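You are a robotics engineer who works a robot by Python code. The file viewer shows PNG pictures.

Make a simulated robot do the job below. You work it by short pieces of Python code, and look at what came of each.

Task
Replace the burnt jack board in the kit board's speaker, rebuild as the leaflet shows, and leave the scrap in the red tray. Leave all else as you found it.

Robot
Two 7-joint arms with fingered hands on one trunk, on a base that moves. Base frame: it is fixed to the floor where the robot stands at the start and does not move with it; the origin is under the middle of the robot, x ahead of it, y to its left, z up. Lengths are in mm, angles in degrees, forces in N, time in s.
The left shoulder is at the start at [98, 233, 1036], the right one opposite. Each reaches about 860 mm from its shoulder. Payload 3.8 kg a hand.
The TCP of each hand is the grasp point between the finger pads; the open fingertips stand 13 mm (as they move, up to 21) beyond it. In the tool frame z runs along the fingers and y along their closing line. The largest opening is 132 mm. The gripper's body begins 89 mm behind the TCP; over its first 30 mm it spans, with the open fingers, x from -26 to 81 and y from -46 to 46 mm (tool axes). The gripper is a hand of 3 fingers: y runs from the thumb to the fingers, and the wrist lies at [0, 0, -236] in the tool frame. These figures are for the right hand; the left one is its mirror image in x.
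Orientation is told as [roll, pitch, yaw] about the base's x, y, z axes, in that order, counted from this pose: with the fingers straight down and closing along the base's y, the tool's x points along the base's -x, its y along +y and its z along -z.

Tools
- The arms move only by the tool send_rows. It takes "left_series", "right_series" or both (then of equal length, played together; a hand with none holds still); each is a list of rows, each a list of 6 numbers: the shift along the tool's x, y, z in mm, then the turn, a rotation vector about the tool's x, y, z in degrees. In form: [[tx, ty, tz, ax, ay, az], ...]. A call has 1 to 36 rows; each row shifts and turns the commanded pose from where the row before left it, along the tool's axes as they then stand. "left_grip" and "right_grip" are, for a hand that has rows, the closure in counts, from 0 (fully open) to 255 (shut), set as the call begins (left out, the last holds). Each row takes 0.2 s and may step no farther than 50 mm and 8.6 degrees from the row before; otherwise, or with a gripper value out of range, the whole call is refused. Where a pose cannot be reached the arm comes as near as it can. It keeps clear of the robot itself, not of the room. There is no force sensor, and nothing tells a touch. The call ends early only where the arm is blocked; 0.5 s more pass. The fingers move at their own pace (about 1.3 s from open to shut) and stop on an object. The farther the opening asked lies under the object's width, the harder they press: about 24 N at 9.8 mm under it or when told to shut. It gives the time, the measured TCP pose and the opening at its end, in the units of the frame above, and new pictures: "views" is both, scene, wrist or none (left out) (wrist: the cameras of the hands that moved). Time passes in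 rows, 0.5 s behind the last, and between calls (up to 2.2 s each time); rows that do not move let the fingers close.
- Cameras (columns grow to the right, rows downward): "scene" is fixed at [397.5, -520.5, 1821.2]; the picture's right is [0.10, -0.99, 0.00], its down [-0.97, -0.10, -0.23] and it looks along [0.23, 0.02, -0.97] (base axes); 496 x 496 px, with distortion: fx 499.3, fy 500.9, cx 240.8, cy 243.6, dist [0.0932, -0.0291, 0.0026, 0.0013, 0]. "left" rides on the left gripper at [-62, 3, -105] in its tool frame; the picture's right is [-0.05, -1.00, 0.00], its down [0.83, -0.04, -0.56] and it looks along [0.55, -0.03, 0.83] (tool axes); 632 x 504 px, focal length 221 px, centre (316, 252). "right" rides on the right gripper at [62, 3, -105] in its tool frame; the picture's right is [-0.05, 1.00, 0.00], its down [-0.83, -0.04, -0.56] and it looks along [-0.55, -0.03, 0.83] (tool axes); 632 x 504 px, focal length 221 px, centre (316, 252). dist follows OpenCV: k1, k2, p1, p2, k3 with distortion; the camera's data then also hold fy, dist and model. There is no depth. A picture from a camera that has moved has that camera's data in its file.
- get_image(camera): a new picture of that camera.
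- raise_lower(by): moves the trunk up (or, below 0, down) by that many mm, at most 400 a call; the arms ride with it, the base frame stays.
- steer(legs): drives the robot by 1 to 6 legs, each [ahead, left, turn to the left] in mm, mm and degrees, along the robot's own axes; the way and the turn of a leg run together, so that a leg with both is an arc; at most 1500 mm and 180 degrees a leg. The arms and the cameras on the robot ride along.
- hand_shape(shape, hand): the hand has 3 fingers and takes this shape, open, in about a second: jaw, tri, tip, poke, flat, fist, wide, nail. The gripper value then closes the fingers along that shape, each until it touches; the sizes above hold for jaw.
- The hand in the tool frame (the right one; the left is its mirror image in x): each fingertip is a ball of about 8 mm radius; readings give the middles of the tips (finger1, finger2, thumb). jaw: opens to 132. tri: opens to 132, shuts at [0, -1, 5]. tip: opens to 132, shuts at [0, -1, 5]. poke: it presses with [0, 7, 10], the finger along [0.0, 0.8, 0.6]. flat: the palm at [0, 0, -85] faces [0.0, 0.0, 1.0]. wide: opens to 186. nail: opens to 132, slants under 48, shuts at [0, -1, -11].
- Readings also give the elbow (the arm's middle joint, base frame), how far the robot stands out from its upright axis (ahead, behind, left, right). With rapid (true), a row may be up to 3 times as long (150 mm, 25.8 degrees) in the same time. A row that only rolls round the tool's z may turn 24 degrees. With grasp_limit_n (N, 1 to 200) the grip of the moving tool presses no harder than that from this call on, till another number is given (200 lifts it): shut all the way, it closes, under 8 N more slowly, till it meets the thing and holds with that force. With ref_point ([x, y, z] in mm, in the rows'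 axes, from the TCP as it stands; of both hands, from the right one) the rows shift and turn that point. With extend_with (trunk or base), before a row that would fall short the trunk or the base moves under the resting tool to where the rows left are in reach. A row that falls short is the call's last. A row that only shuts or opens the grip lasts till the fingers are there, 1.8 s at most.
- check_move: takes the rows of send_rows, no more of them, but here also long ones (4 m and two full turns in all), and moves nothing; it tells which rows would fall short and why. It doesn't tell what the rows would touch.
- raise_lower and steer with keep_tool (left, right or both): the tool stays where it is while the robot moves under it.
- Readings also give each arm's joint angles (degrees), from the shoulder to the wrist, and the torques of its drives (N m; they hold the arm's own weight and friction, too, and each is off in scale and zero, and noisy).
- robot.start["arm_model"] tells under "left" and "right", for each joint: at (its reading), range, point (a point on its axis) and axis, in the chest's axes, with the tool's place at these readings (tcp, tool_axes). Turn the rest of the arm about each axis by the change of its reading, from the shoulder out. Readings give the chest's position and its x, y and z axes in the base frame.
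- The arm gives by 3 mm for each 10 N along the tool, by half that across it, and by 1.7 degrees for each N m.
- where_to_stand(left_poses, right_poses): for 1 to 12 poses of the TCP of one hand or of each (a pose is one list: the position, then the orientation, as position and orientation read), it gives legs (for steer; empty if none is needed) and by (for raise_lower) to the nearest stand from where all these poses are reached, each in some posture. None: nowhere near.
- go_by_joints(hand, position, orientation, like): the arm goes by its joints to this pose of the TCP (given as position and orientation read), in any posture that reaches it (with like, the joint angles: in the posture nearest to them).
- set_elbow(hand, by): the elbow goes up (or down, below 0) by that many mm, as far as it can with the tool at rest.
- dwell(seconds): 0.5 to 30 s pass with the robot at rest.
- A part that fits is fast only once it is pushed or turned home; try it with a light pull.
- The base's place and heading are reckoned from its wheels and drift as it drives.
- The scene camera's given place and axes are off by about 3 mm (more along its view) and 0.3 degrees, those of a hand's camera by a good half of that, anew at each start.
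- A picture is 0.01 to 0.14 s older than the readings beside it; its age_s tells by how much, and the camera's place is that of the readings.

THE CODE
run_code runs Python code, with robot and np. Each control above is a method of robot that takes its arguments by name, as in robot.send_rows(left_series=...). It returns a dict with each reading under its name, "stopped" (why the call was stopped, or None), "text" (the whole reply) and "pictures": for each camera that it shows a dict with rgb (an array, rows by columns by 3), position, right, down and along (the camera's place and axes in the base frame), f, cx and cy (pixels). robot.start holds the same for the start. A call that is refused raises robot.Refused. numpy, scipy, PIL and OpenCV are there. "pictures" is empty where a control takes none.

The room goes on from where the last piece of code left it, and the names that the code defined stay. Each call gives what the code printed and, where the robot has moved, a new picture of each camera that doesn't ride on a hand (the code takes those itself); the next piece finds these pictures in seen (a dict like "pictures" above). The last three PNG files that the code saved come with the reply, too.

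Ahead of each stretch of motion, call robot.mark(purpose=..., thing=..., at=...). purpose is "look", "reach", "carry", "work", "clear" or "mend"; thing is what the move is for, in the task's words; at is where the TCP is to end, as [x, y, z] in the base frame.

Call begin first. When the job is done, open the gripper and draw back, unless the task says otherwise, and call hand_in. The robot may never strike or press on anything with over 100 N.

Request:
begin()

```text
The code runs in /workdir/runs/start0.
time_s: 0.0
left_position: [370.2, -42.7, 1011.0]
left_orientation: [0.1, -0.1, 0.1]
left_opening: 131.9
left_shape: jaw
left_fingertips: [[-11.5, 73.8, 5.1], [11.8, 73.9, 4.8], [-0.6, -74.6, 4.6]]
left_joint angles: [135.7, 35.1, -56.4, 100.9, -67.6, 108.3, 12.7]
left_joint torques: [14.98, 4.07, 6.26, -2.35, 0.04, 0.01, 0.05]
left_elbow: [401.6, 232.4, 1141.4]
right_position: [274.1, -394.8, 1028.9]
right_orientation: [-0.1, 0.0, 0.0]
right_opening: 132.0
right_shape: jaw
right_fingertips: [[11.6, 73.6, 4.6], [-11.5, 73.9, 4.4], [-0.2, -75.4, 3.6]]
right_joint angles: [-52.9, 95.1, 123.1, 121.6, -54.0, 115.2, 131.5]
right_joint torques: [1.0, 0.47, 4.35, -2.24, 0.04, -0.02, 0.0]
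right_elbow: [65.1, -549.9, 1123.1]
trunk travel left (down, up): [-325.0, 157.0]
robot x, y, heading: [-0.5, -0.4, -0.1]
stands out: [471.0, 283.0, 309.0, 625.0]
chest position: [50.8, 0.3, 1024.6]
chest axes: [[0.8578, 0.0, -0.514], [0.0, 1.0, 0.0], [0.514, 0.0, 0.8578]]
at 0 s; pictures: scene
```

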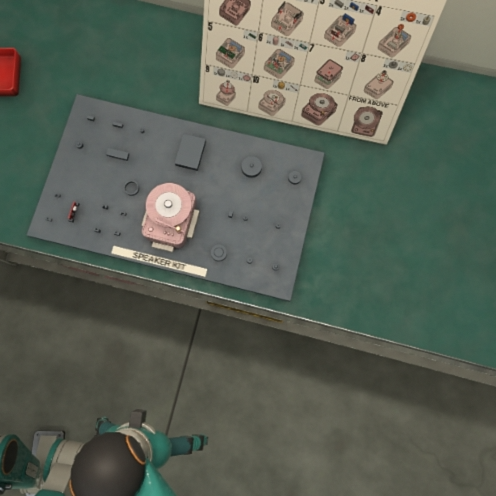

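```python
import json
from PIL import Image
print(robot.start.keys())
print(robot.start['arm_model'])
for k,v in robot.start['pictures'].items():
    print(k,{a:b for a,b in v.items() if a!='rgb'})
im=robot.start['pictures']['scene']['rgb']
Image.fromarray(im).resize((1488,1488),Image.LANCZOS).save('s.png')
l=robot.get_image(camera='left'); r=robot.get_image(camera='right')
print(l['text'])
Image.fromarray(l['pictures']['left']['rgb']).save('l.png')
Image.fromarray(r['pictures']['right']['rgb']).save('r.png')
print([m for m in dir(robot) if not m.startswith('_')])
```

```text
dict_keys(['stopped', 'text', 'time_s', 'left_position', 'left_orientation', 'left_opening', 'left_shape', 'left_fingertips', 'left_joint angles', 'left_joint torques', 'left_elbow', 'right_position', 'right_orientation', 'right_opening', 'right_shape', 'right_fingertips', 'right_joint angles', 'right_joint torques', 'right_elbow', 'trunk travel left (down, up)', 'robot x, y, heading', 'stands out', 'chest position', 'chest axes', 'pictures', 'arm_model'])
{'left': {'at': [135.75, 35.06, -56.4, 100.9, -67.63, 108.33, 12.68], 'range': [[-66.0, 170.0], [-23.0, 147.0], [-147.0, 147.0], [2.0, 144.0], [-164.0, 164.0], [-115.0, 115.0], [-172.0, 172.0]], 'point': [[20.0, 173.9, 0.0], [34.2, 232.6, 33.4], [98.5, 241.4, 105.2], [241.9, 234.7, 281.8], [227.6, 144.0, 320.7], [158.9, -43.4, 353.8], [187.1, -43.4, 306.6]], 'axis': [[0.0, -0.9553, -0.2955], [-0.7163, -0.2062, 0.6666], [-0.6641, -0.0917, -0.742], [0.7151, -0.3674, -0.5947], [0.3398, 0.9262, -0.1637], [0.8371, -0.2184, 0.5016], [-0.5139, 0.0005, 0.8579]], 'slides': [False, False, False, False, False, False, False], 'tcp': [280.3, -43.5, 151.1], 'tool_axes': [[-0.8579, -0.0011, -0.5139], [-0.0007, 1.0, -0.001], [0.5139, -0.0005, -0.8579]]}, 'right':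 {'at': [-52.86, 95.08, 123.11, 121.61, -54.05, 115.16, 131.51], 'range': [[-66.0, 170.0], [-23.0, 147.0], [-147.0, 147.0], [2.0, 144.0], [-164.0, 164.0], [-115.0, 115.0], [-172.0, 172.0]], 'point': [[20.0, -173.9, 0.0], [3.7, -240.5, 7.7], [-12.4, -334.5, 24.0], [-40.6, -550.6, 89.7], [-5.3, -516.2, 176.4], [68.1, -394.7, 320.6], [96.4, -394.8, 273.4]], 'axis': [[0.0, -0.9553, 0.2955], [-0.6037, 0.2356, 0.7616], [-0.1672, -0.9715, 0.168], [-0.9315, 0.2115, 0.2959], [0.3627, 0.6003, 0.7128], [-0.5687, 0.7485, -0.341], [0.514, -0.0003, -0.8578]], 'slides': [False, False, False, False, False, False, False], 'tcp': [189.6, -394.8, 117.9], 'tool_axes': [[-0.8578, -0.0006, -0.514], [-0.0003, 1.0, -0.0005], [0.514, -0.0003, -0.8578]]}}
scene {'position': array([ 397.5, -520.5, 1821.2]), 'right': array([ 0.1006, -0.9949,  0.    ]), 'down': array([-0.969 , -0.098 , -0.2267]), 'along': array([ 0.2256,  0.0228, -0.974 ]), 'f': 499.3, 'cx': 240.8, 'cy': 243.6, 'fy': 500.9, 'dist': array([ 0.0932, -0.0291,  0.0026,  0.0013,  0.    ]), 'model': 'radial', 'age_s': 0.091}
right {'position': array([ 212.3, -390.9, 1134.5]), 'right': array([0.0527, 0.9986, 0.0014]), 'down': array([ 0.8307, -0.0446,  0.555 ]), 'along': array([ 0.5543, -0.0281, -0.8319]), 'f': 220.7, 'cx': 316.0, 'cy': 252.0, 'age_s': 0.045}
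left {'position': array([ 430.5,  -39.9, 1113.7]), 'right': array([ 0.0537, -0.9986, -0.0015]), 'down': array([-0.8303, -0.0455,  0.5554]), 'along': array([-0.5546, -0.0286, -0.8316]), 'f': 220.7, 'cx': 316.0, 'cy': 252.0, 'age_s': 0.033}
taken
['Refused', 'start']
at 0 s; pictures: s.png, l.png, r.png
```

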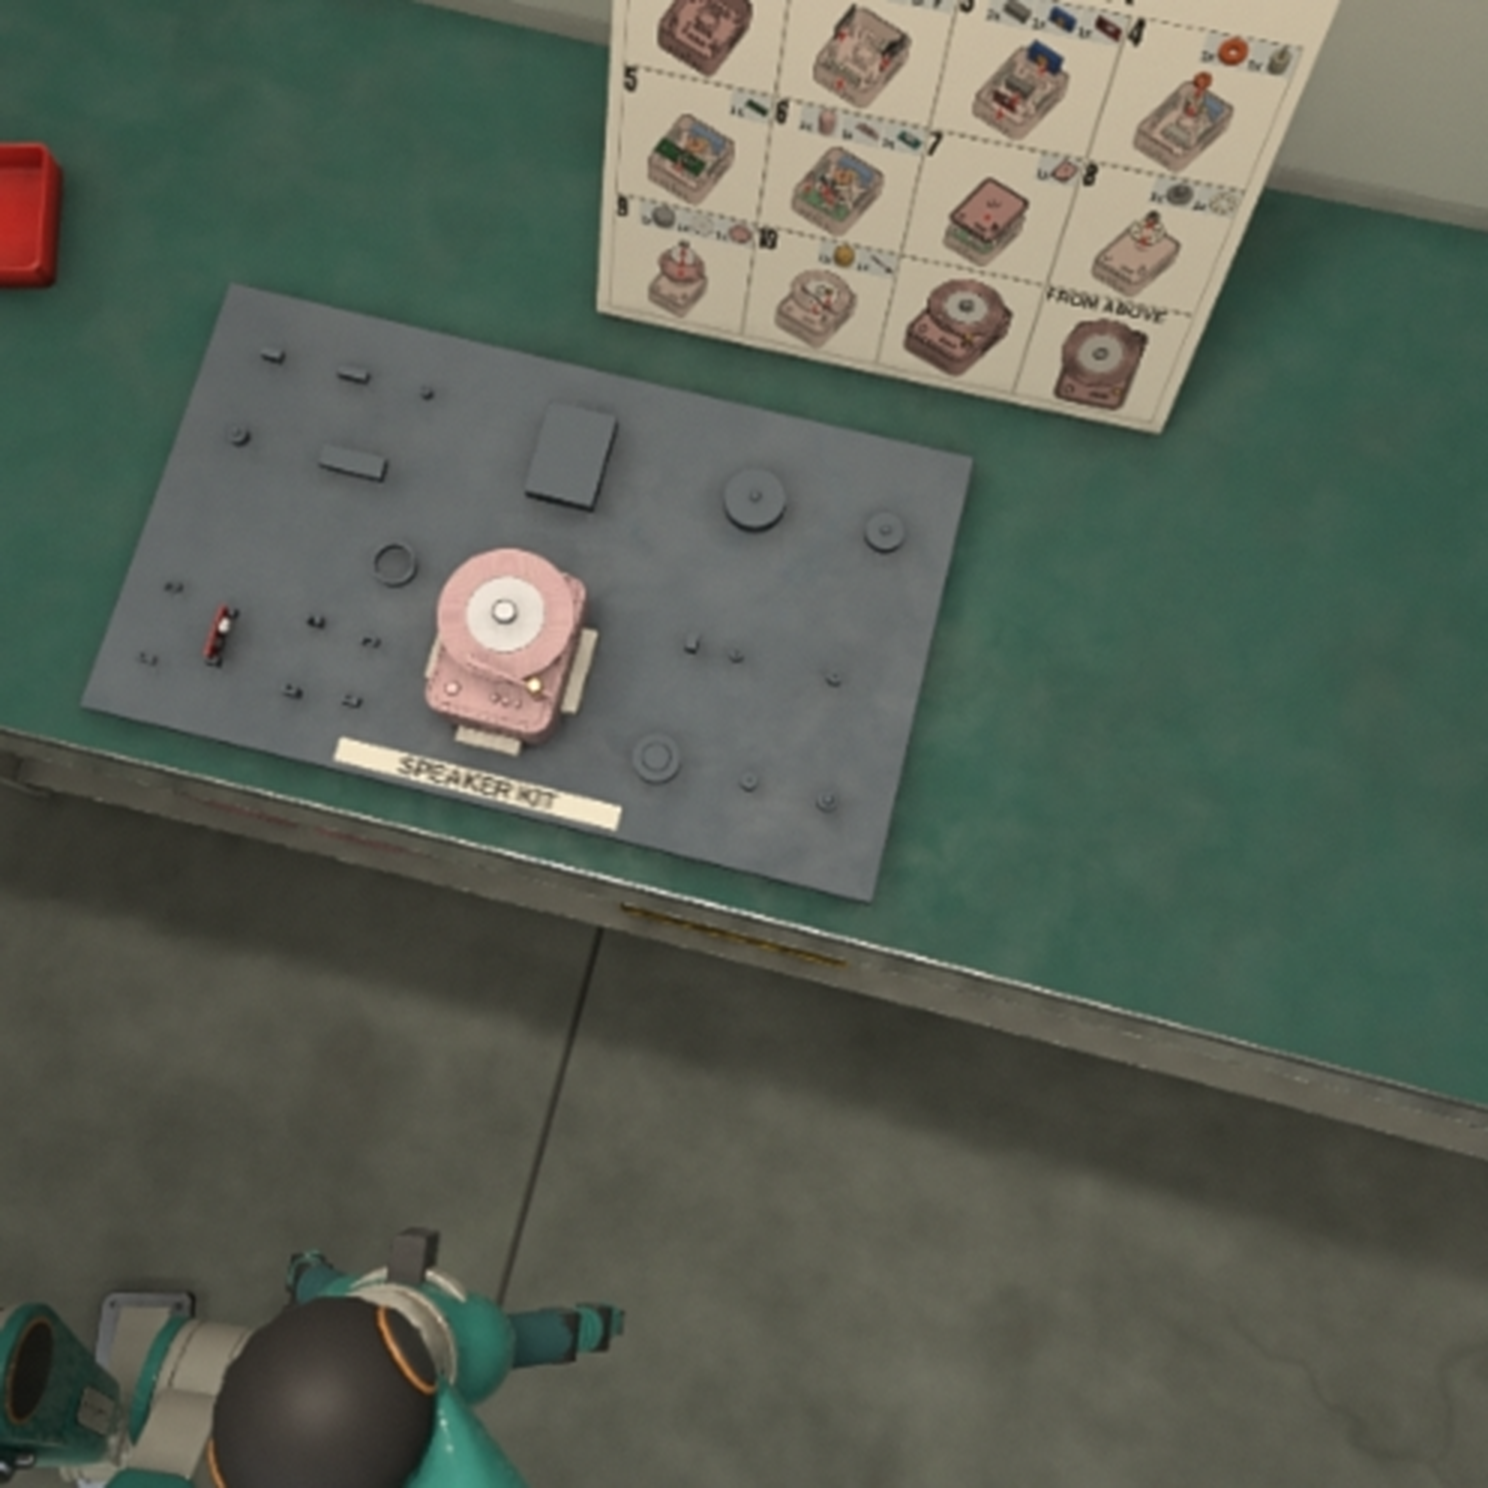

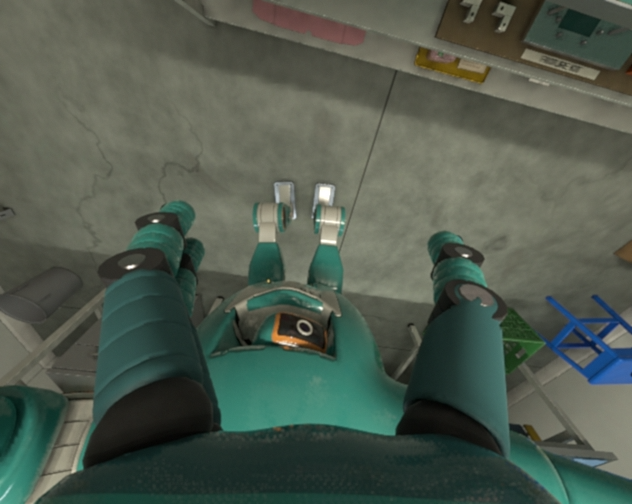

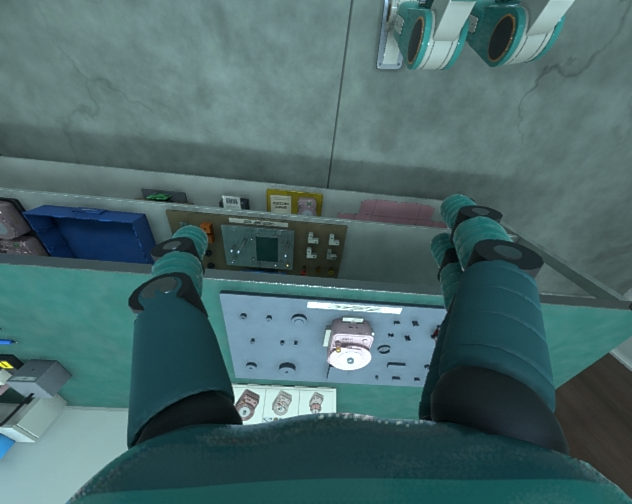

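```python
import cv2
from scipy.spatial.transform import Rotation as Rot
def grab(cam,n=1):
    ims=[];p=None
    for i in range(n):
        p=robot.get_image(camera=cam)['pictures'][cam]; ims.append(p['rgb'].astype(np.float32))
    p=dict(p); p['rgb']=np.clip(np.mean(ims,0),0,255).astype(np.uint8); return p
def crop(p,box,s,name,grid=0,gain=1.0):
    im=p['rgb'] if isinstance(p,dict) else p
    x0,y0,x1,y1=box
    c=im[y0:y1,x0:x1].astype(np.float32)*gain
    c=np.clip(cv2.resize(c,None,fx=s,fy=s,interpolation=cv2.INTER_CUBIC),0,255).astype(np.uint8).copy()
    if grid:
        for x in range((x0//grid+1)*grid,x1,grid):
            X=int((x-x0+0.5)*s); cv2.line(c,(X,0),(X,8),(255,255,0),1); cv2.putText(c,str(x),(X-12,20),0,0.4,(255,255,0),1)
        for y in range((y0//grid+1)*grid,y1,grid):
            Y=int((y-y0+0.5)*s); cv2.line(c,(0,Y),(8,Y),(255,255,0),1); cv2.putText(c,str(y),(10,Y+4),0,0.4,(255,255,0),1)
    if name: Image.fromarray(c).save(name)
    return c
S0=grab('scene',12)
R0=grab('right',8)
crop(S0,(190,0,450,150),5,'a.png',10)
crop(S0,(20,85,335,305),4,'b.png',10)
crop(R0,(200,270,460,430),5,'c.png',10)
```

```text
at 0 s; pictures: a.png, b.png, c.png
```

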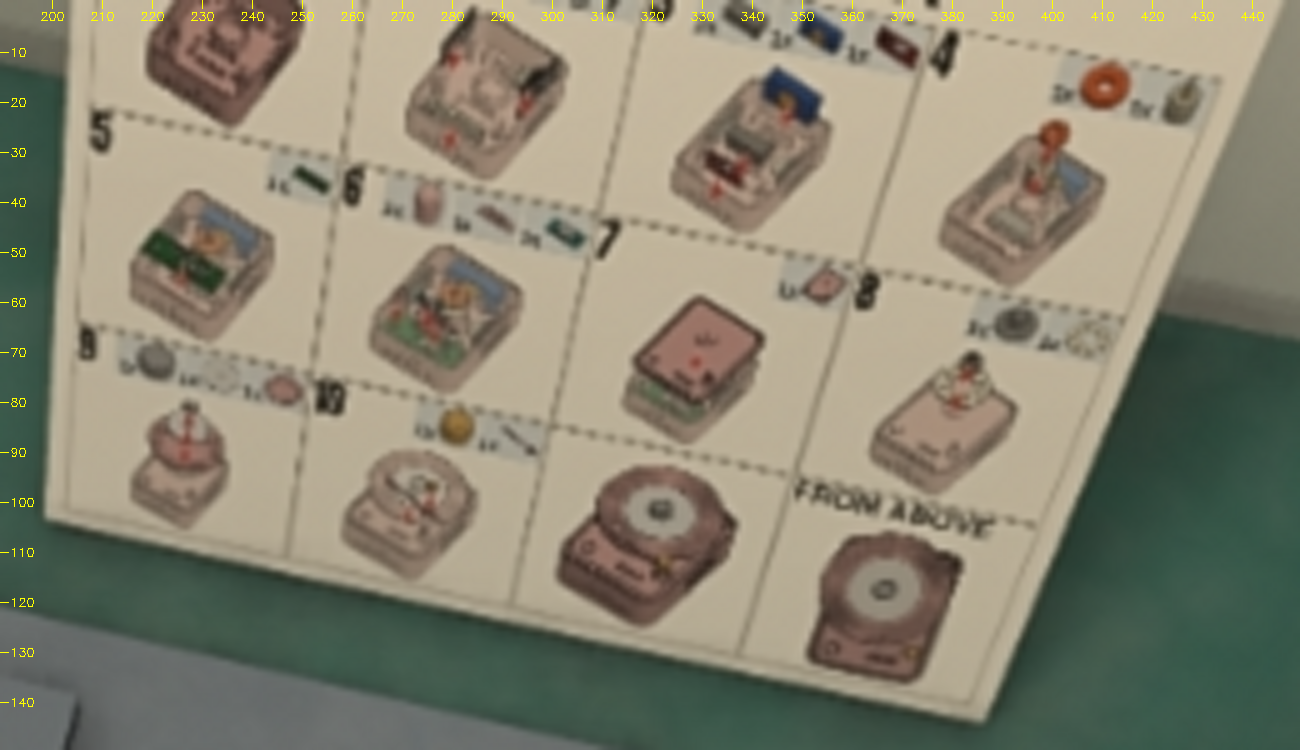

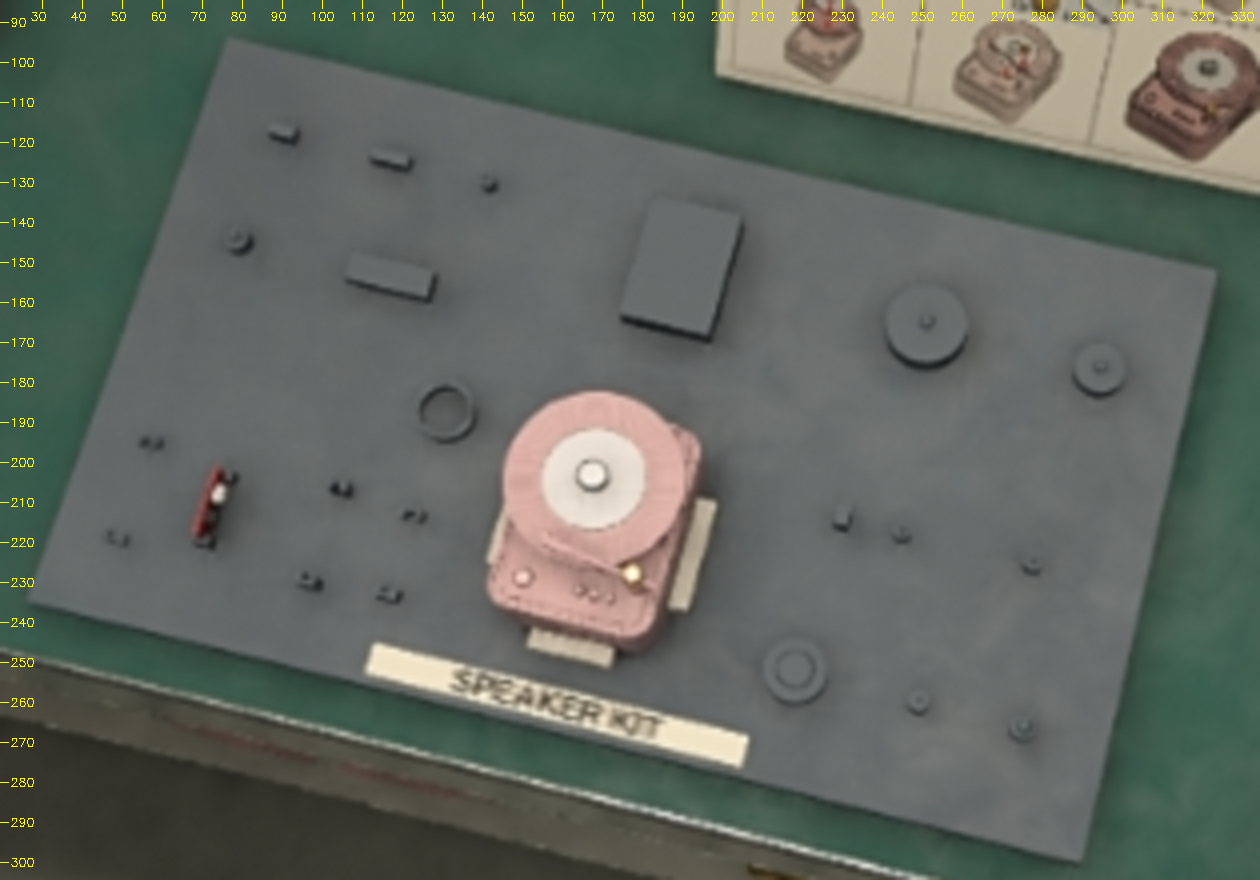

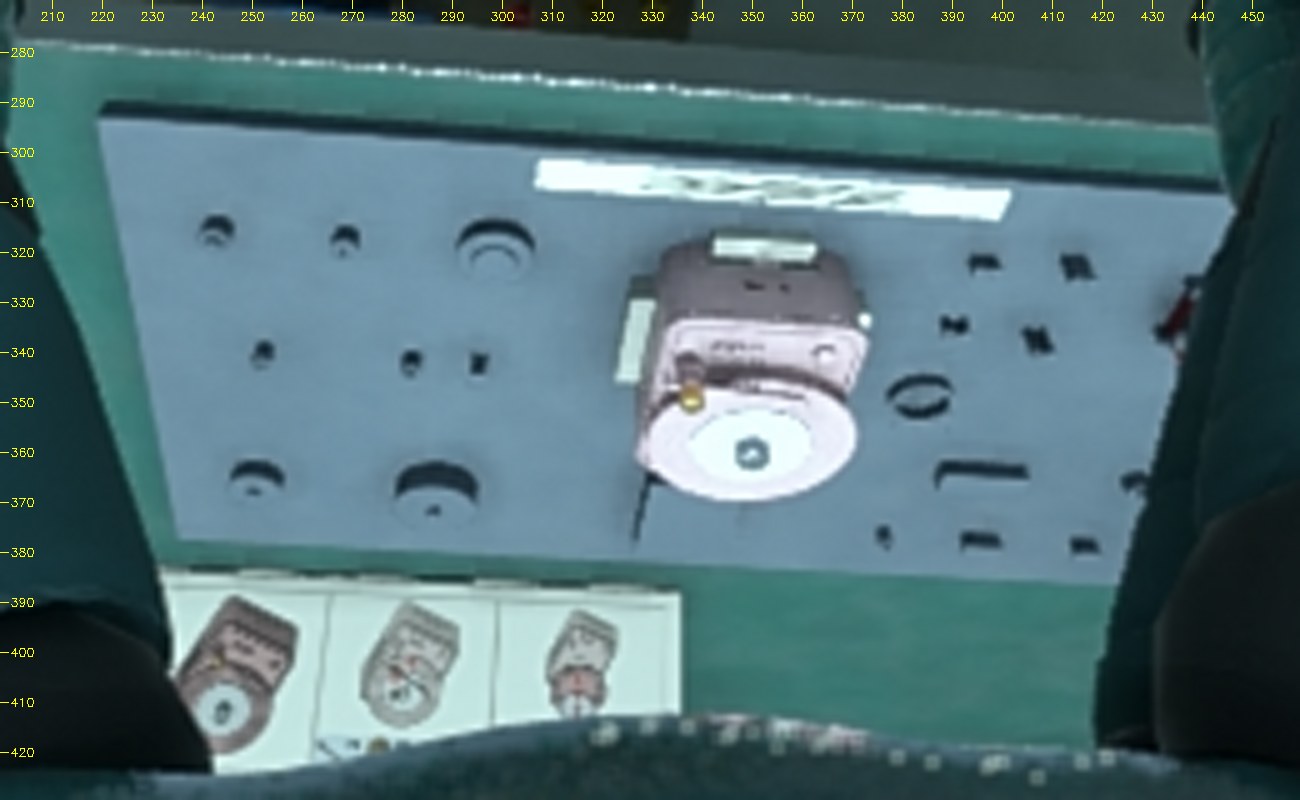

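```python
def ray(p,u,v):
    fx=p['f']; fy=p.get('fy',fx)
    if 'dist' in p:
        K=np.array([[fx,0,p['cx']],[0,fy,p['cy']],[0,0,1.]])
        x,y=cv2.undistortPoints(np.array([[[u,v]]],float),K,np.array(p['dist'],float))[0,0]
    else: x=(u-p['cx'])/fx; y=(v-p['cy'])/fy
    d=np.array(p['along'])+x*np.array(p['right'])+y*np.array(p['down'])
    return np.array(p['position'],float),d/np.linalg.norm(d)
def proj(p,P):
    P=np.atleast_2d(np.array(P,float))-p['position']
    z=P@p['along']; x=P@p['right']/z; y=P@p['down']/z
    if 'dist' in p:
        k1,k2,p1,p2,k3=p['dist']; r2=x*x+y*y; f=1+k1*r2+k2*r2*r2+k3*r2**3
        x,y=x*f+2*p1*x*y+p2*(r2+2*x*x), y*f+p1*(r2+2*y*y)+2*p2*x*y
    return np.stack([p['cx']+p['f']*x,p['cy']+p.get('fy',p['f'])*y],1)
def onz(p,u,v,z):
    o,d=ray(p,u,v); return o+d*(z-o[2])/d[2]
def tri(obs):
    A=np.zeros((3,3));b=np.zeros(3);rs=[]
    for p,u,v in obs:
        o,d=ray(p,u,v); M=np.eye(3)-np.outer(d,d); A+=M;b+=M@o; rs.append((o,M))
    X=np.linalg.solve(A,b); return X,[round(float(np.linalg.norm(M@(X-o))),1) for o,M in rs]
np.set_printoptions(precision=1,suppress=True,linewidth=150)
for n,a,b in [('FR',(290,300),(219.5,293)),('BR',(323.5,151.5),(235,377)),('labL',(111,252),(402,307.5)),('labR',(205,276),(307,301.5)),('cap',(167.5,203),(350,361)),('gold',(177.5,227.5),(338,349)),('ring',(131,187.5),(383.5,349.5)),('plat',(251,164.5),(286.5,372))]:
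    print(n,*tri([(S0,*a),(R0,*b)]))
```

```text
FR [ 527.1 -608.2  799.5] [0.1, 0.1]
BR [ 854.1 -656.7  804.4] [2.1, 2.1]
labL [ 588.1 -226.8  802.6] [3.5, 3.5]
labR [ 558.3 -429.   802.6] [1.2, 1.2]
cap [ 688.2 -341.6  861.5] [1.5, 1.5]
gold [ 639.6 -368.4  862.6] [1.4, 1.4]
ring [ 729.4 -250.6  810.8] [1.8, 1.8]
plat [ 803.3 -501.1  820.7] [0.2, 0.2]
at 0 s; pictures: none, as the robot has not moved
```

```python
C={n:onz(S0,*uv,802) for n,uv in dict(FR=(289.7,299.7),BR=(323.3,151.5),FL=(26.3,235),BL=(76,93.7)).items()}
print(C)
print(np.linalg.norm(C['FR']-C['FL']),np.linalg.norm(C['BR']-C['BL']),np.linalg.norm(C['FR']-C['BR']),np.linalg.norm(C['FL']-C['BL']))
for a,b in [('FR','FL'),('BR','BL')]:
    d=C[b]-C[a]; print(np.degrees(np.arctan2(d[1],d[0]))-90)
for a,b in [('FR','BR'),('FL','BL')]:
    d=C[b]-C[a]; print(np.degrees(np.arctan2(d[1],d[0])))
print('tray',onz(S0,19,50,825),onz(S0,15,95,825),onz(S0,0,72,825))
print('leaflet',onz(S0,198.5,103,795),onz(S0,386.5,144,795))
print('edge',onz(S0,0,243,795),onz(S0,495,369,795))
print('spare',onz(S0,72,210,820))
crop(S0,(130,170,210,260),12,'a.png',10)
crop(S0,(35,180,145,245),10,'b.png',10,1.6)
crop(S0,(200,140,320,285),8,'c.png',10,1.6)
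```

```text
{'FR': array([ 527.3, -607.5,  802. ]), 'BR': array([ 856.1, -654.7,  802. ]), 'FL': array([607.4, -51.9, 802. ]), 'BL': array([935.9, -98.4, 802. ])}
561.2950766852439 561.9975021101577 332.1542056111929 331.7351837807337
-8.209952489576452
-8.167105356515549
-8.168424430968006
-8.047079203888726
tray [1012.4   30.8  825. ] [905.7  19.6 825. ] [955.4  61.  825. ]
leaflet [ 947.  -369.4  795. ] [ 889.5 -791.   795. ]
edge [586.8   0.7 795. ] [  437.6 -1012.4   795. ]
spare [ 665.4 -141.7  820. ]
at 0 s; pictures: a.png, b.png, c.png
```

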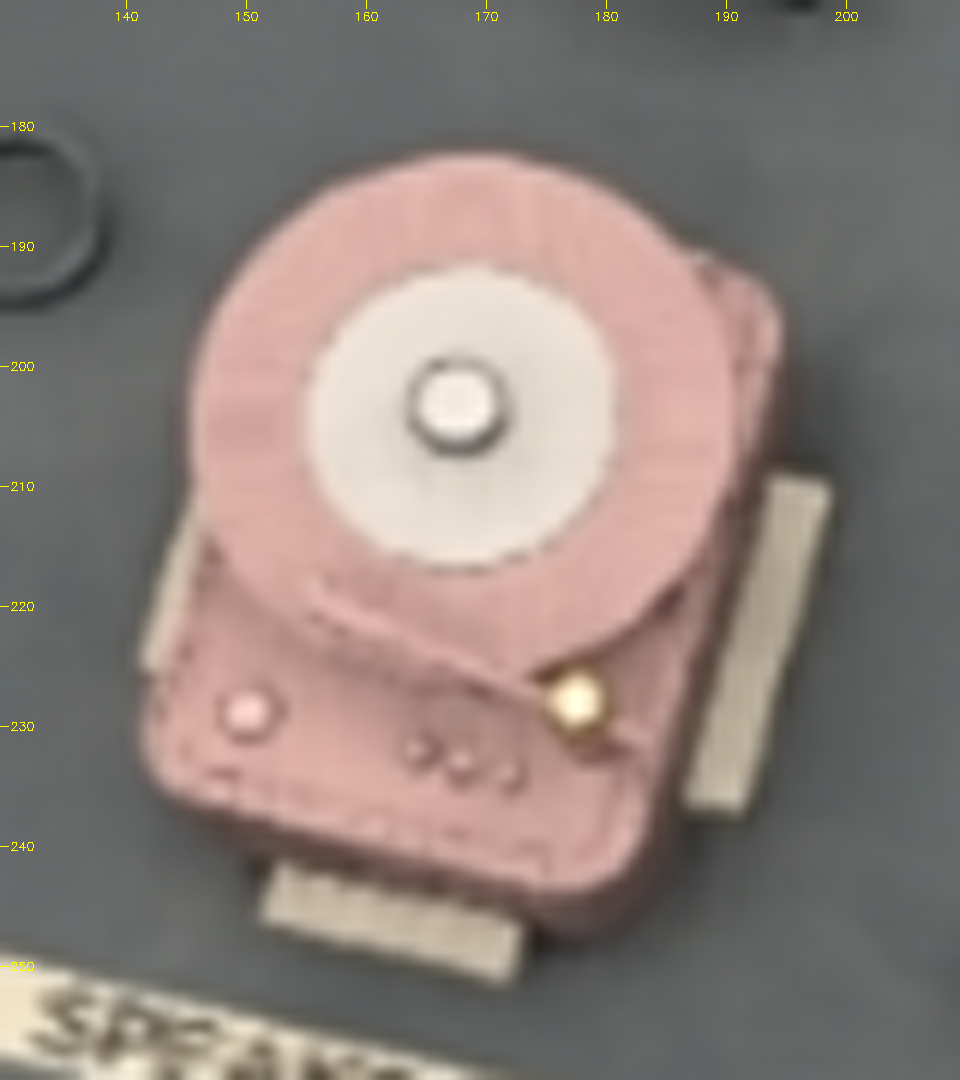

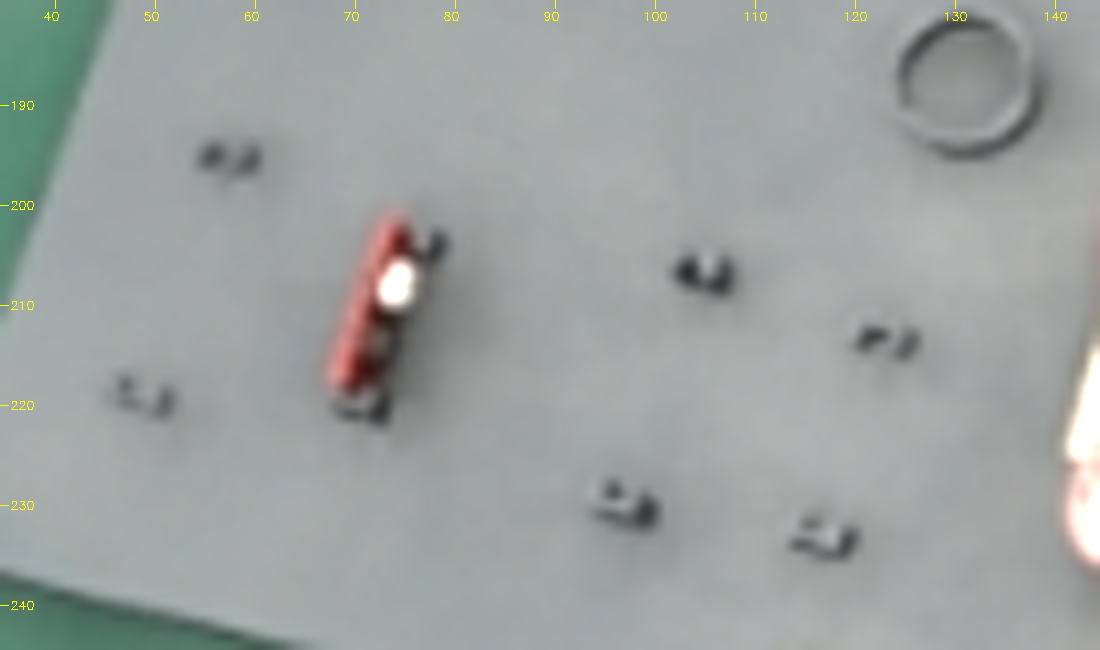

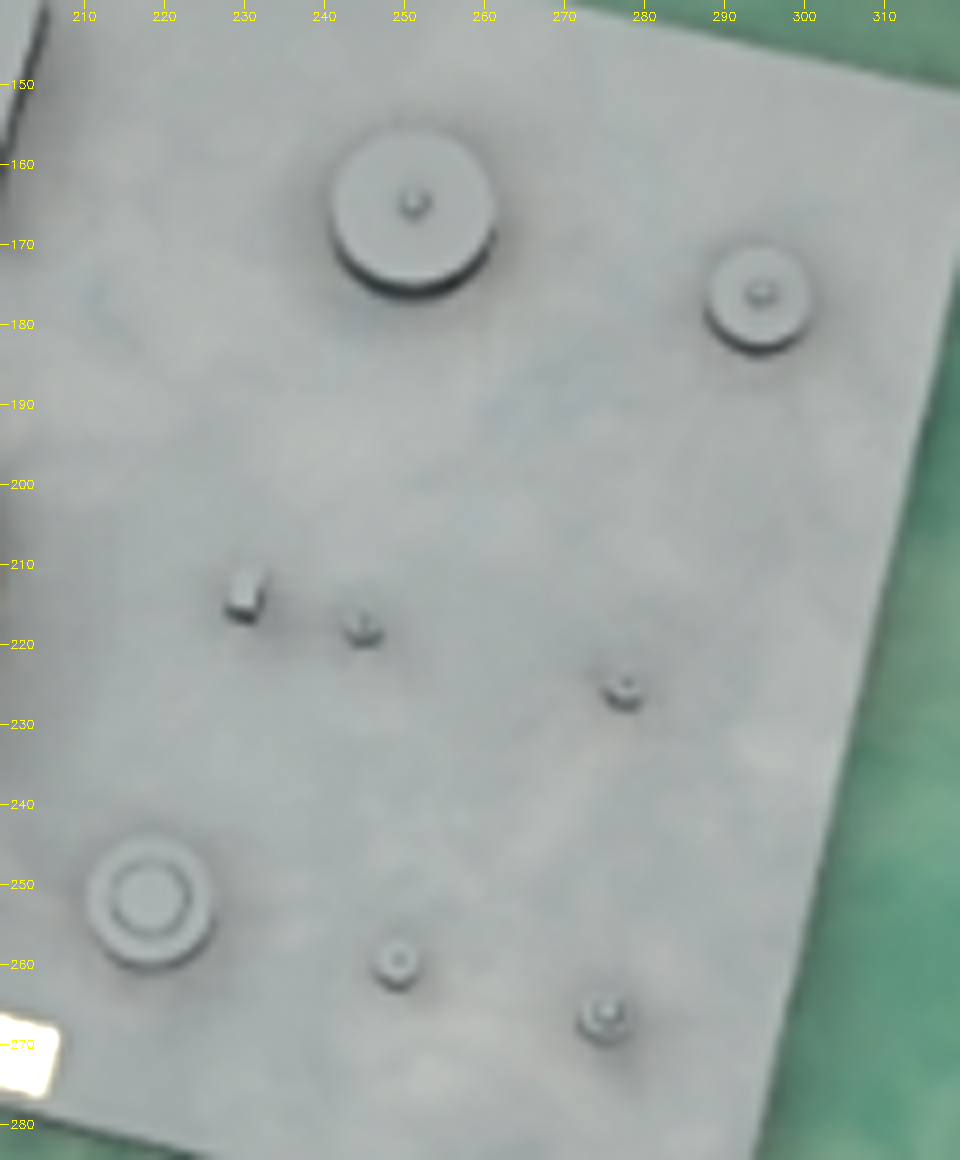

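```python
from scipy.optimize import least_squares
AM=robot.start['arm_model']
R0T=np.diag([-1.,1,-1])
def ori2R(o): return Rot.from_euler('xyz',o,degrees=True).as_matrix()@R0T
def R2ori(R): return Rot.from_matrix(R@R0T.T).as_euler('xyz',degrees=True)
def fk(h,q,cp,ca):
    m=AM[h]; R=np.eye(3); t=np.zeros(3); pts=[]
    for i in range(7):
        a=np.array(m['axis'][i]); a/=np.linalg.norm(a); p=np.array(m['point'][i])
        pts.append(R@p+t)
        Ri=Rot.from_rotvec(a*np.radians(q[i]-m['at'][i])).as_matrix()
        t=R@(p-Ri@p)+t; R=R@Ri
    Cm=np.array(ca).T
    P=Cm@(R@np.array(m['tcp'])+t)+cp
    return P,Cm@R@np.array(m['tool_axes']).T,[Cm@p+cp for p in pts]
st=robot.start
for h in ('left','right'):
    P,R,pts=fk(h,st[h+'_joint angles'],np.array(st['chest position']),st['chest axes']); print(P,R2ori(R),np.array(pts))
def ik(h,P,R,cp,ca,q0,w=0.02):
    lo,hi=np.array(AM[h]['range']).T
    def f(q):
        p,r,_=fk(h,q,cp,ca)
        return np.r_[p-P,Rot.from_matrix(r@R.T).as_rotvec()*300,w*(q-q0)]
    s=least_squares(f,np.clip(q0,lo+1,hi-1),bounds=(lo,hi))
    return s.x,np.linalg.norm(s.fun[:6])
YB=-8.15
poses=[[688,-342,860,0,0,YB],[640,-368,860,0,0,YB+90],[803,-501,830,0,0,YB],[790,-595,830,0,0,YB],[590,-570,815,0,0,YB],[850,-370,830,0,0,YB],[880,-200,815,0,0,YB+90],[665,-142,820,0,0,YB],[650,-340,815,0,0,YB+90]]
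r=robot.where_to_stand(right_poses=poses); print(r['text'])
r=robot.where_to_stand(right_poses=poses,left_poses=[[955,90,860,0,0,YB],[665,-142,820,0,0,YB]]); print(r['text'])
```

```text
[ 369.   -43.1 1010. ] [-0.1  0.1  0.1] [[  68.   174.2 1014.3]
 [  97.3  232.9 1035.7]
 [ 189.4  241.8 1064.1]
 [ 403.2  235.3 1141.8]
 [ 411.1  144.6 1182.5]
 [ 369.3  -42.8 1246.2]
 [ 369.2  -42.9 1191.2]]
[ 273.8 -394.5 1028.1] [-0.   0.1  0.1] [[  68.  -173.6 1014.3]
 [  57.9 -240.2 1029.3]
 [  52.5 -334.2 1051.6]
 [  62.2 -550.3 1122.5]
 [ 137.1 -515.9 1178.6]
 [ 274.3 -394.4 1264.5]
 [ 274.2 -394.5 1209.4]]
legs: [[225.0, -150.0, 0.0], [0.0, 0.0, 30.0]]
by: 0.0
legs: [[300.0, 0.0, 0.0]]
by: -100.0
at 0 s; pictures: scene
```

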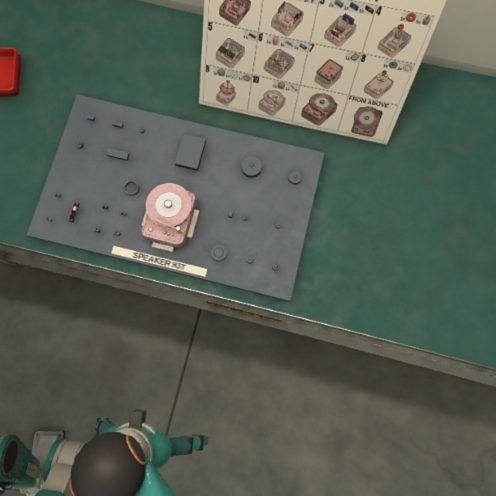

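```python
print('toe',onz(R0,390,70,20))
def Rz(a): return Rot.from_euler('z',a,degrees=True).as_matrix()
O=np.array([688.,-342,0]); RB=Rz(YB)
def B2W(u,v,z): return O+RB@np.array([u,v,z])
def W2B(P): return RB.T@(np.array(P)-O)
H={n:W2B(onz(S0,*uv)) for n,uv in dict(spider=(218,251.5,810),cap=(249.3,259.5,810),hub=(275.3,266,812),armA=(230,213.5,812),armB=(245,217.5,812),gold=(277.5,225,812),platter=(251,165,818),label=(294.3,176.5,812),lid=(190,151,815),ring=(131,187.5,810),green=(117,153.5,810),pulley=(79,144,812),teal=(90,117,810),btn=(117,124,810),knob=(142,130,810),spare=(72,210,820),tray=(-10,70,810)).items()}
for n in H: print(n,H[n])
def evalst(u,v,hd,h,targets,q0):
    base=B2W(u,v,0); Rr=Rz(YB+hd)
    cp=base+Rr@np.array([50.8,0,1024.6]); ca=(Rr@np.array(st['chest axes']).T).T
    for n,P,yaw in targets:
        q,e=ik(h,B2W(*P),ori2R([0,0,YB+yaw]),cp,ca,np.array(q0),0.05)
        print(n,yaw,q,round(e,1),W2B(fk(h,q,cp,ca)[2][3]))
T=[('spk',(0,0,860),0),('spk',(-40,-30,860),90),('spk',(-40,-30,860),-90),('spk',(-40,0,820),90),('spk',(-40,0,820),-90)]+[(n,H[n]+[0,0,10],0) for n in ('hub','label','lid','knob','teal','spare')]+[('teal',H['teal'],90),('teal',H['teal'],-90)]
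evalst(-420,130,0,'right',T,[30,60,60,100,-54,90,60])
```

```text
toe [114.5 -93.9  20. ]
spider [ -61.4 -119.4  810. ]
cap [ -62.1 -186.3  810. ]
hub [ -62.8 -241.4  812. ]
armA [  23.3 -123.7  812. ]
armB [  22.4 -156.4  812. ]
gold [  22.9 -226.3  812. ]
platter [ 136.6 -141.4  818. ]
label [ 135.8 -236.9  812. ]
lid [137.2  -6.  815. ]
ring [ 28.7  94.8 810. ]
green [ 95.1 145.7 810. ]
pulley [ 95.2 229.6 812. ]
teal [161.9 226.7 810. ]
btn [160.8 165.4 810. ]
knob [160.7 109.  810. ]
spare [-50.8 195.  820. ]
tray [213.7 468.9 810. ]
spk 0 [-44.2 147.   88.1 115.5 -72.3  80.2 164.3] 4.0 [-108.7 -281.3 1136. ]
spk 90 [ 90.1  60.2 -33.5 132.6 -82.7 115.   90.1] 0.1 [ -68.9 -298.3  967. ]
spk -90 [  30.3   -1.8   15.6  144.  -164.   115.   172. ] 240.2 [-326.   -93.5  688.4]
spk 90 [ 87.   53.1 -38.  132.1 -91.6 115.   92. ] 0.1 [ -60.1 -271.   931.2]
spk -90 [  27.3   -4.8   13.2  144.  -164.   115.   172. ] 220.4 [-344.9  -78.1  689.3]
hub 0 [ 11.2  94.9  27.9 130.  -82.6  93.8 135.1] 0.1 [-292.9 -431.  1034.6]
label 0 [-30.6 142.   43.8  80.4 -54.7  67.4 109. ] 0.1 [-138.1 -305.8 1157. ]
lid 0 [  94.2   45.2  -37.4   92.  -107.1  115.   147.9] 0.1 [ -32.  -222.7  943.3]
knob 0 [ 101.4   25.9  -38.3   74.3 -118.3  115.   147.5] 0.1 [  -9.4 -109.5  943.1]
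teal 0 [ 108.6    2.7  -26.1   49.8 -140.4  113.5  140.6] 0.1 [-31.7  20.7 958.2]
spare 0 [ 168.    24.5 -122.6  109.5  -43.    44.7  172. ] 0.3 [-101.4  -24.5 1262.9]
teal 90 [ 109.9    6.4  -36.1   50.1 -129.6  109.3   54.2] 0.2 [-24.5   7.  965.5]
teal -90 [ 124.1    4.1   10.1    2.  -164.    93.2  172. ] 192.1 [ -23.6   20.6 1053.3]
at 0 s; pictures: none, as the robot has not moved
```

```python
tgt=B2W(-410,105,0); print(tgt)
al=Rz(-YB/2)@tgt
robot.mark(purpose='reach',thing='speaker on the kit board',at=[511,-610,1029])
last=robot.steer(legs=[[float(al[0]),float(al[1]),YB]])
print(last['text'])
L1=grab('left',4); R1=grab('right',4)
crop(L1,(0,0,632,504),2,'l.png'); crop(R1,(0,0,632,504),2,'r.png')
```

```text
[ 297.  -179.9    0. ]
time_s: 6.8
left_position: [647.0, -262.7, 1010.0]
left_orientation: [-0.1, 0.0, -7.3]
left_opening: 131.9
left_shape: jaw
left_fingertips: [[-11.5, 73.8, 5.1], [11.8, 73.9, 4.8], [-0.6, -74.6, 4.6]]
left_joint angles: [135.8, 35.1, -56.4, 100.9, -67.6, 108.3, 12.7]
left_joint torques: [14.87, 4.01, 6.34, -2.31, 0.04, 0.01, 0.03]
left_elbow: [716.2, 9.4, 1140.2]
right_position: [506.9, -598.3, 1028.7]
right_orientation: [-0.1, 0.1, -7.4]
right_opening: 132.0
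right_shape: jaw
right_fingertips: [[11.6, 73.6, 4.6], [-11.5, 73.9, 4.4], [-0.2, -75.4, 3.6]]
right_joint angles: [-52.9, 95.1, 123.1, 121.6, -54.0, 115.2, 131.5]
right_joint torques: [0.97, 0.59, 4.35, -2.19, 0.03, -0.02, 0.0]
right_elbow: [276.3, -725.2, 1122.5]
trunk travel left (down, up): [-325.0, 157.0]
robot x, y, heading: [285.3, -171.0, -7.7]
stands out: [471.0, 283.0, 309.0, 625.0]
chest position: [337.1, -177.6, 1025.0]
chest axes: [[0.8504, -0.112, -0.5141], [0.1306, 0.9914, 0.0], [0.5096, -0.0671, 0.8578]]
stopped in leg 1: the robot was blocked (the scanner: something stands in the base's way); the commanded pose is now the measured one
at 7 s; pictures: scene, l.png, r.png
```

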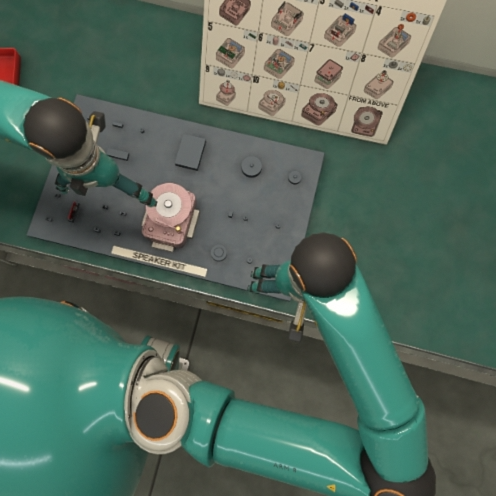

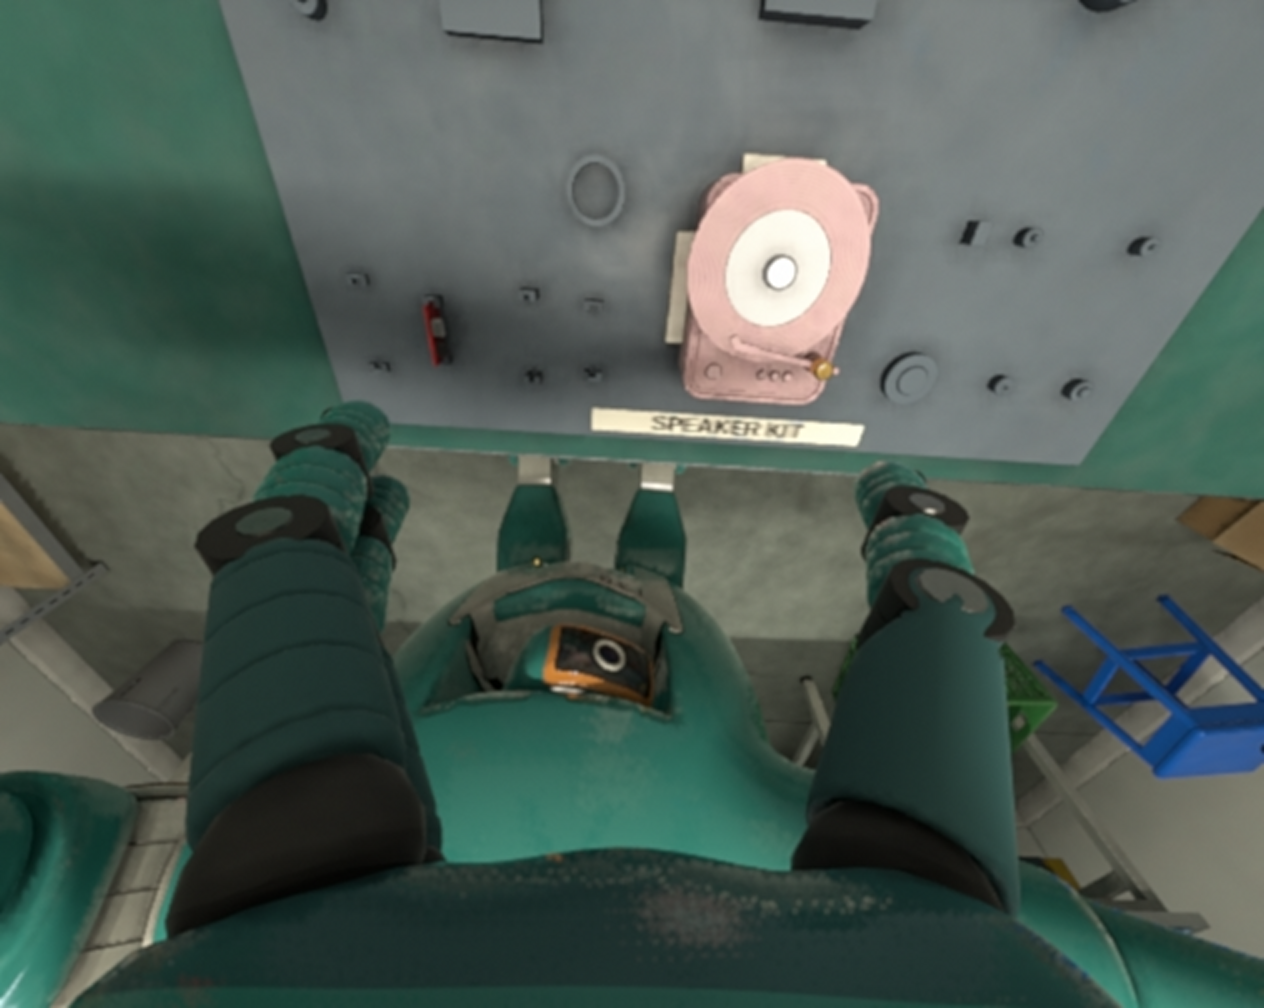

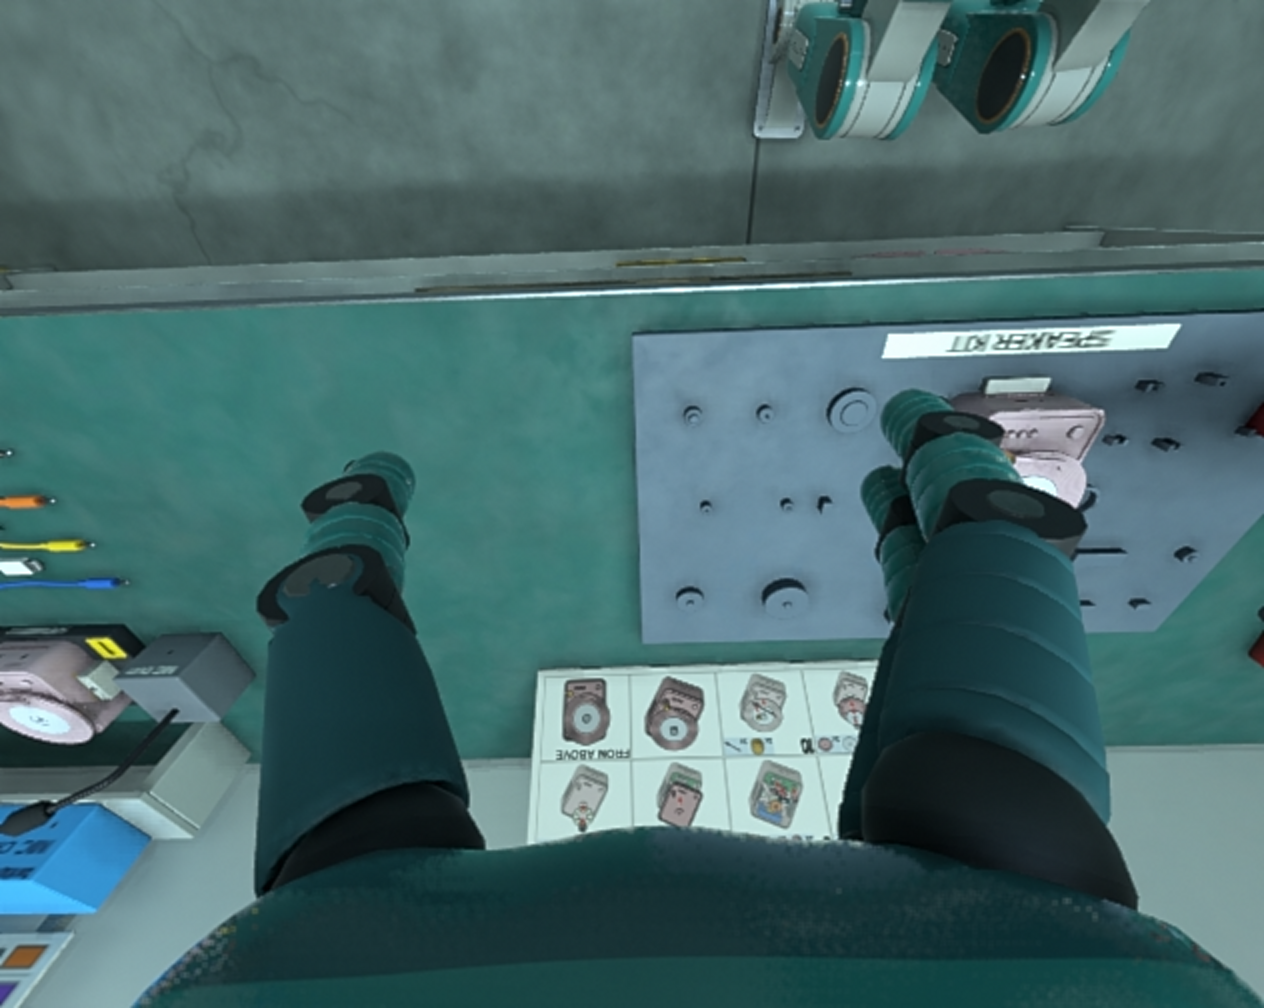

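```python
crop(R1,(260,325,440,425),7,'a.png',10)
crop(L1,(325,65,455,215),8,'b.png',10)
crop(L1,(160,120,320,205),8,'c.png',10,1.5)
for n,a,b in [('LBR',(386.5,144),(269,335.5)),('top',(366.5,117.5),(294,359)),('s8',(383,72),(291,412)),('s7',(328.5,72),(339,402)),('FR',(289.7,299.7),(316,167)),('BR',(323.3,151.5),(321,321.5))]:
    print(n,tri([(S0,*a),(R1,*b)]), W2B(tri([(S0,*a),(R1,*b)])[0]))
```

```text
LBR (array([ 890.6, -789.3,  794.2]), [2.0, 2.0]) [ 264.  -414.1  794.2]
top (array([ 923.4, -730.9,  842.5]), [3.5, 3.5]) [ 288.1 -351.6  842.5]
s8 (array([ 974.2, -740.1,  930.9]), [1.4, 1.4]) [ 339.8 -353.5  930.9]
s7 (array([ 971.1, -635.6,  920.8]), [1.9, 1.9]) [ 321.9 -250.5  920.8]
FR (array([ 531.7, -607.2,  748.5]), [5.3, 5.3]) [-117.1 -284.7  748.5]
BR (array([ 858.1, -653.1,  797.8]), [2.1, 2.1]) [ 212.4 -283.8  797.8]
at 7 s; pictures: a.png, b.png, c.png
```

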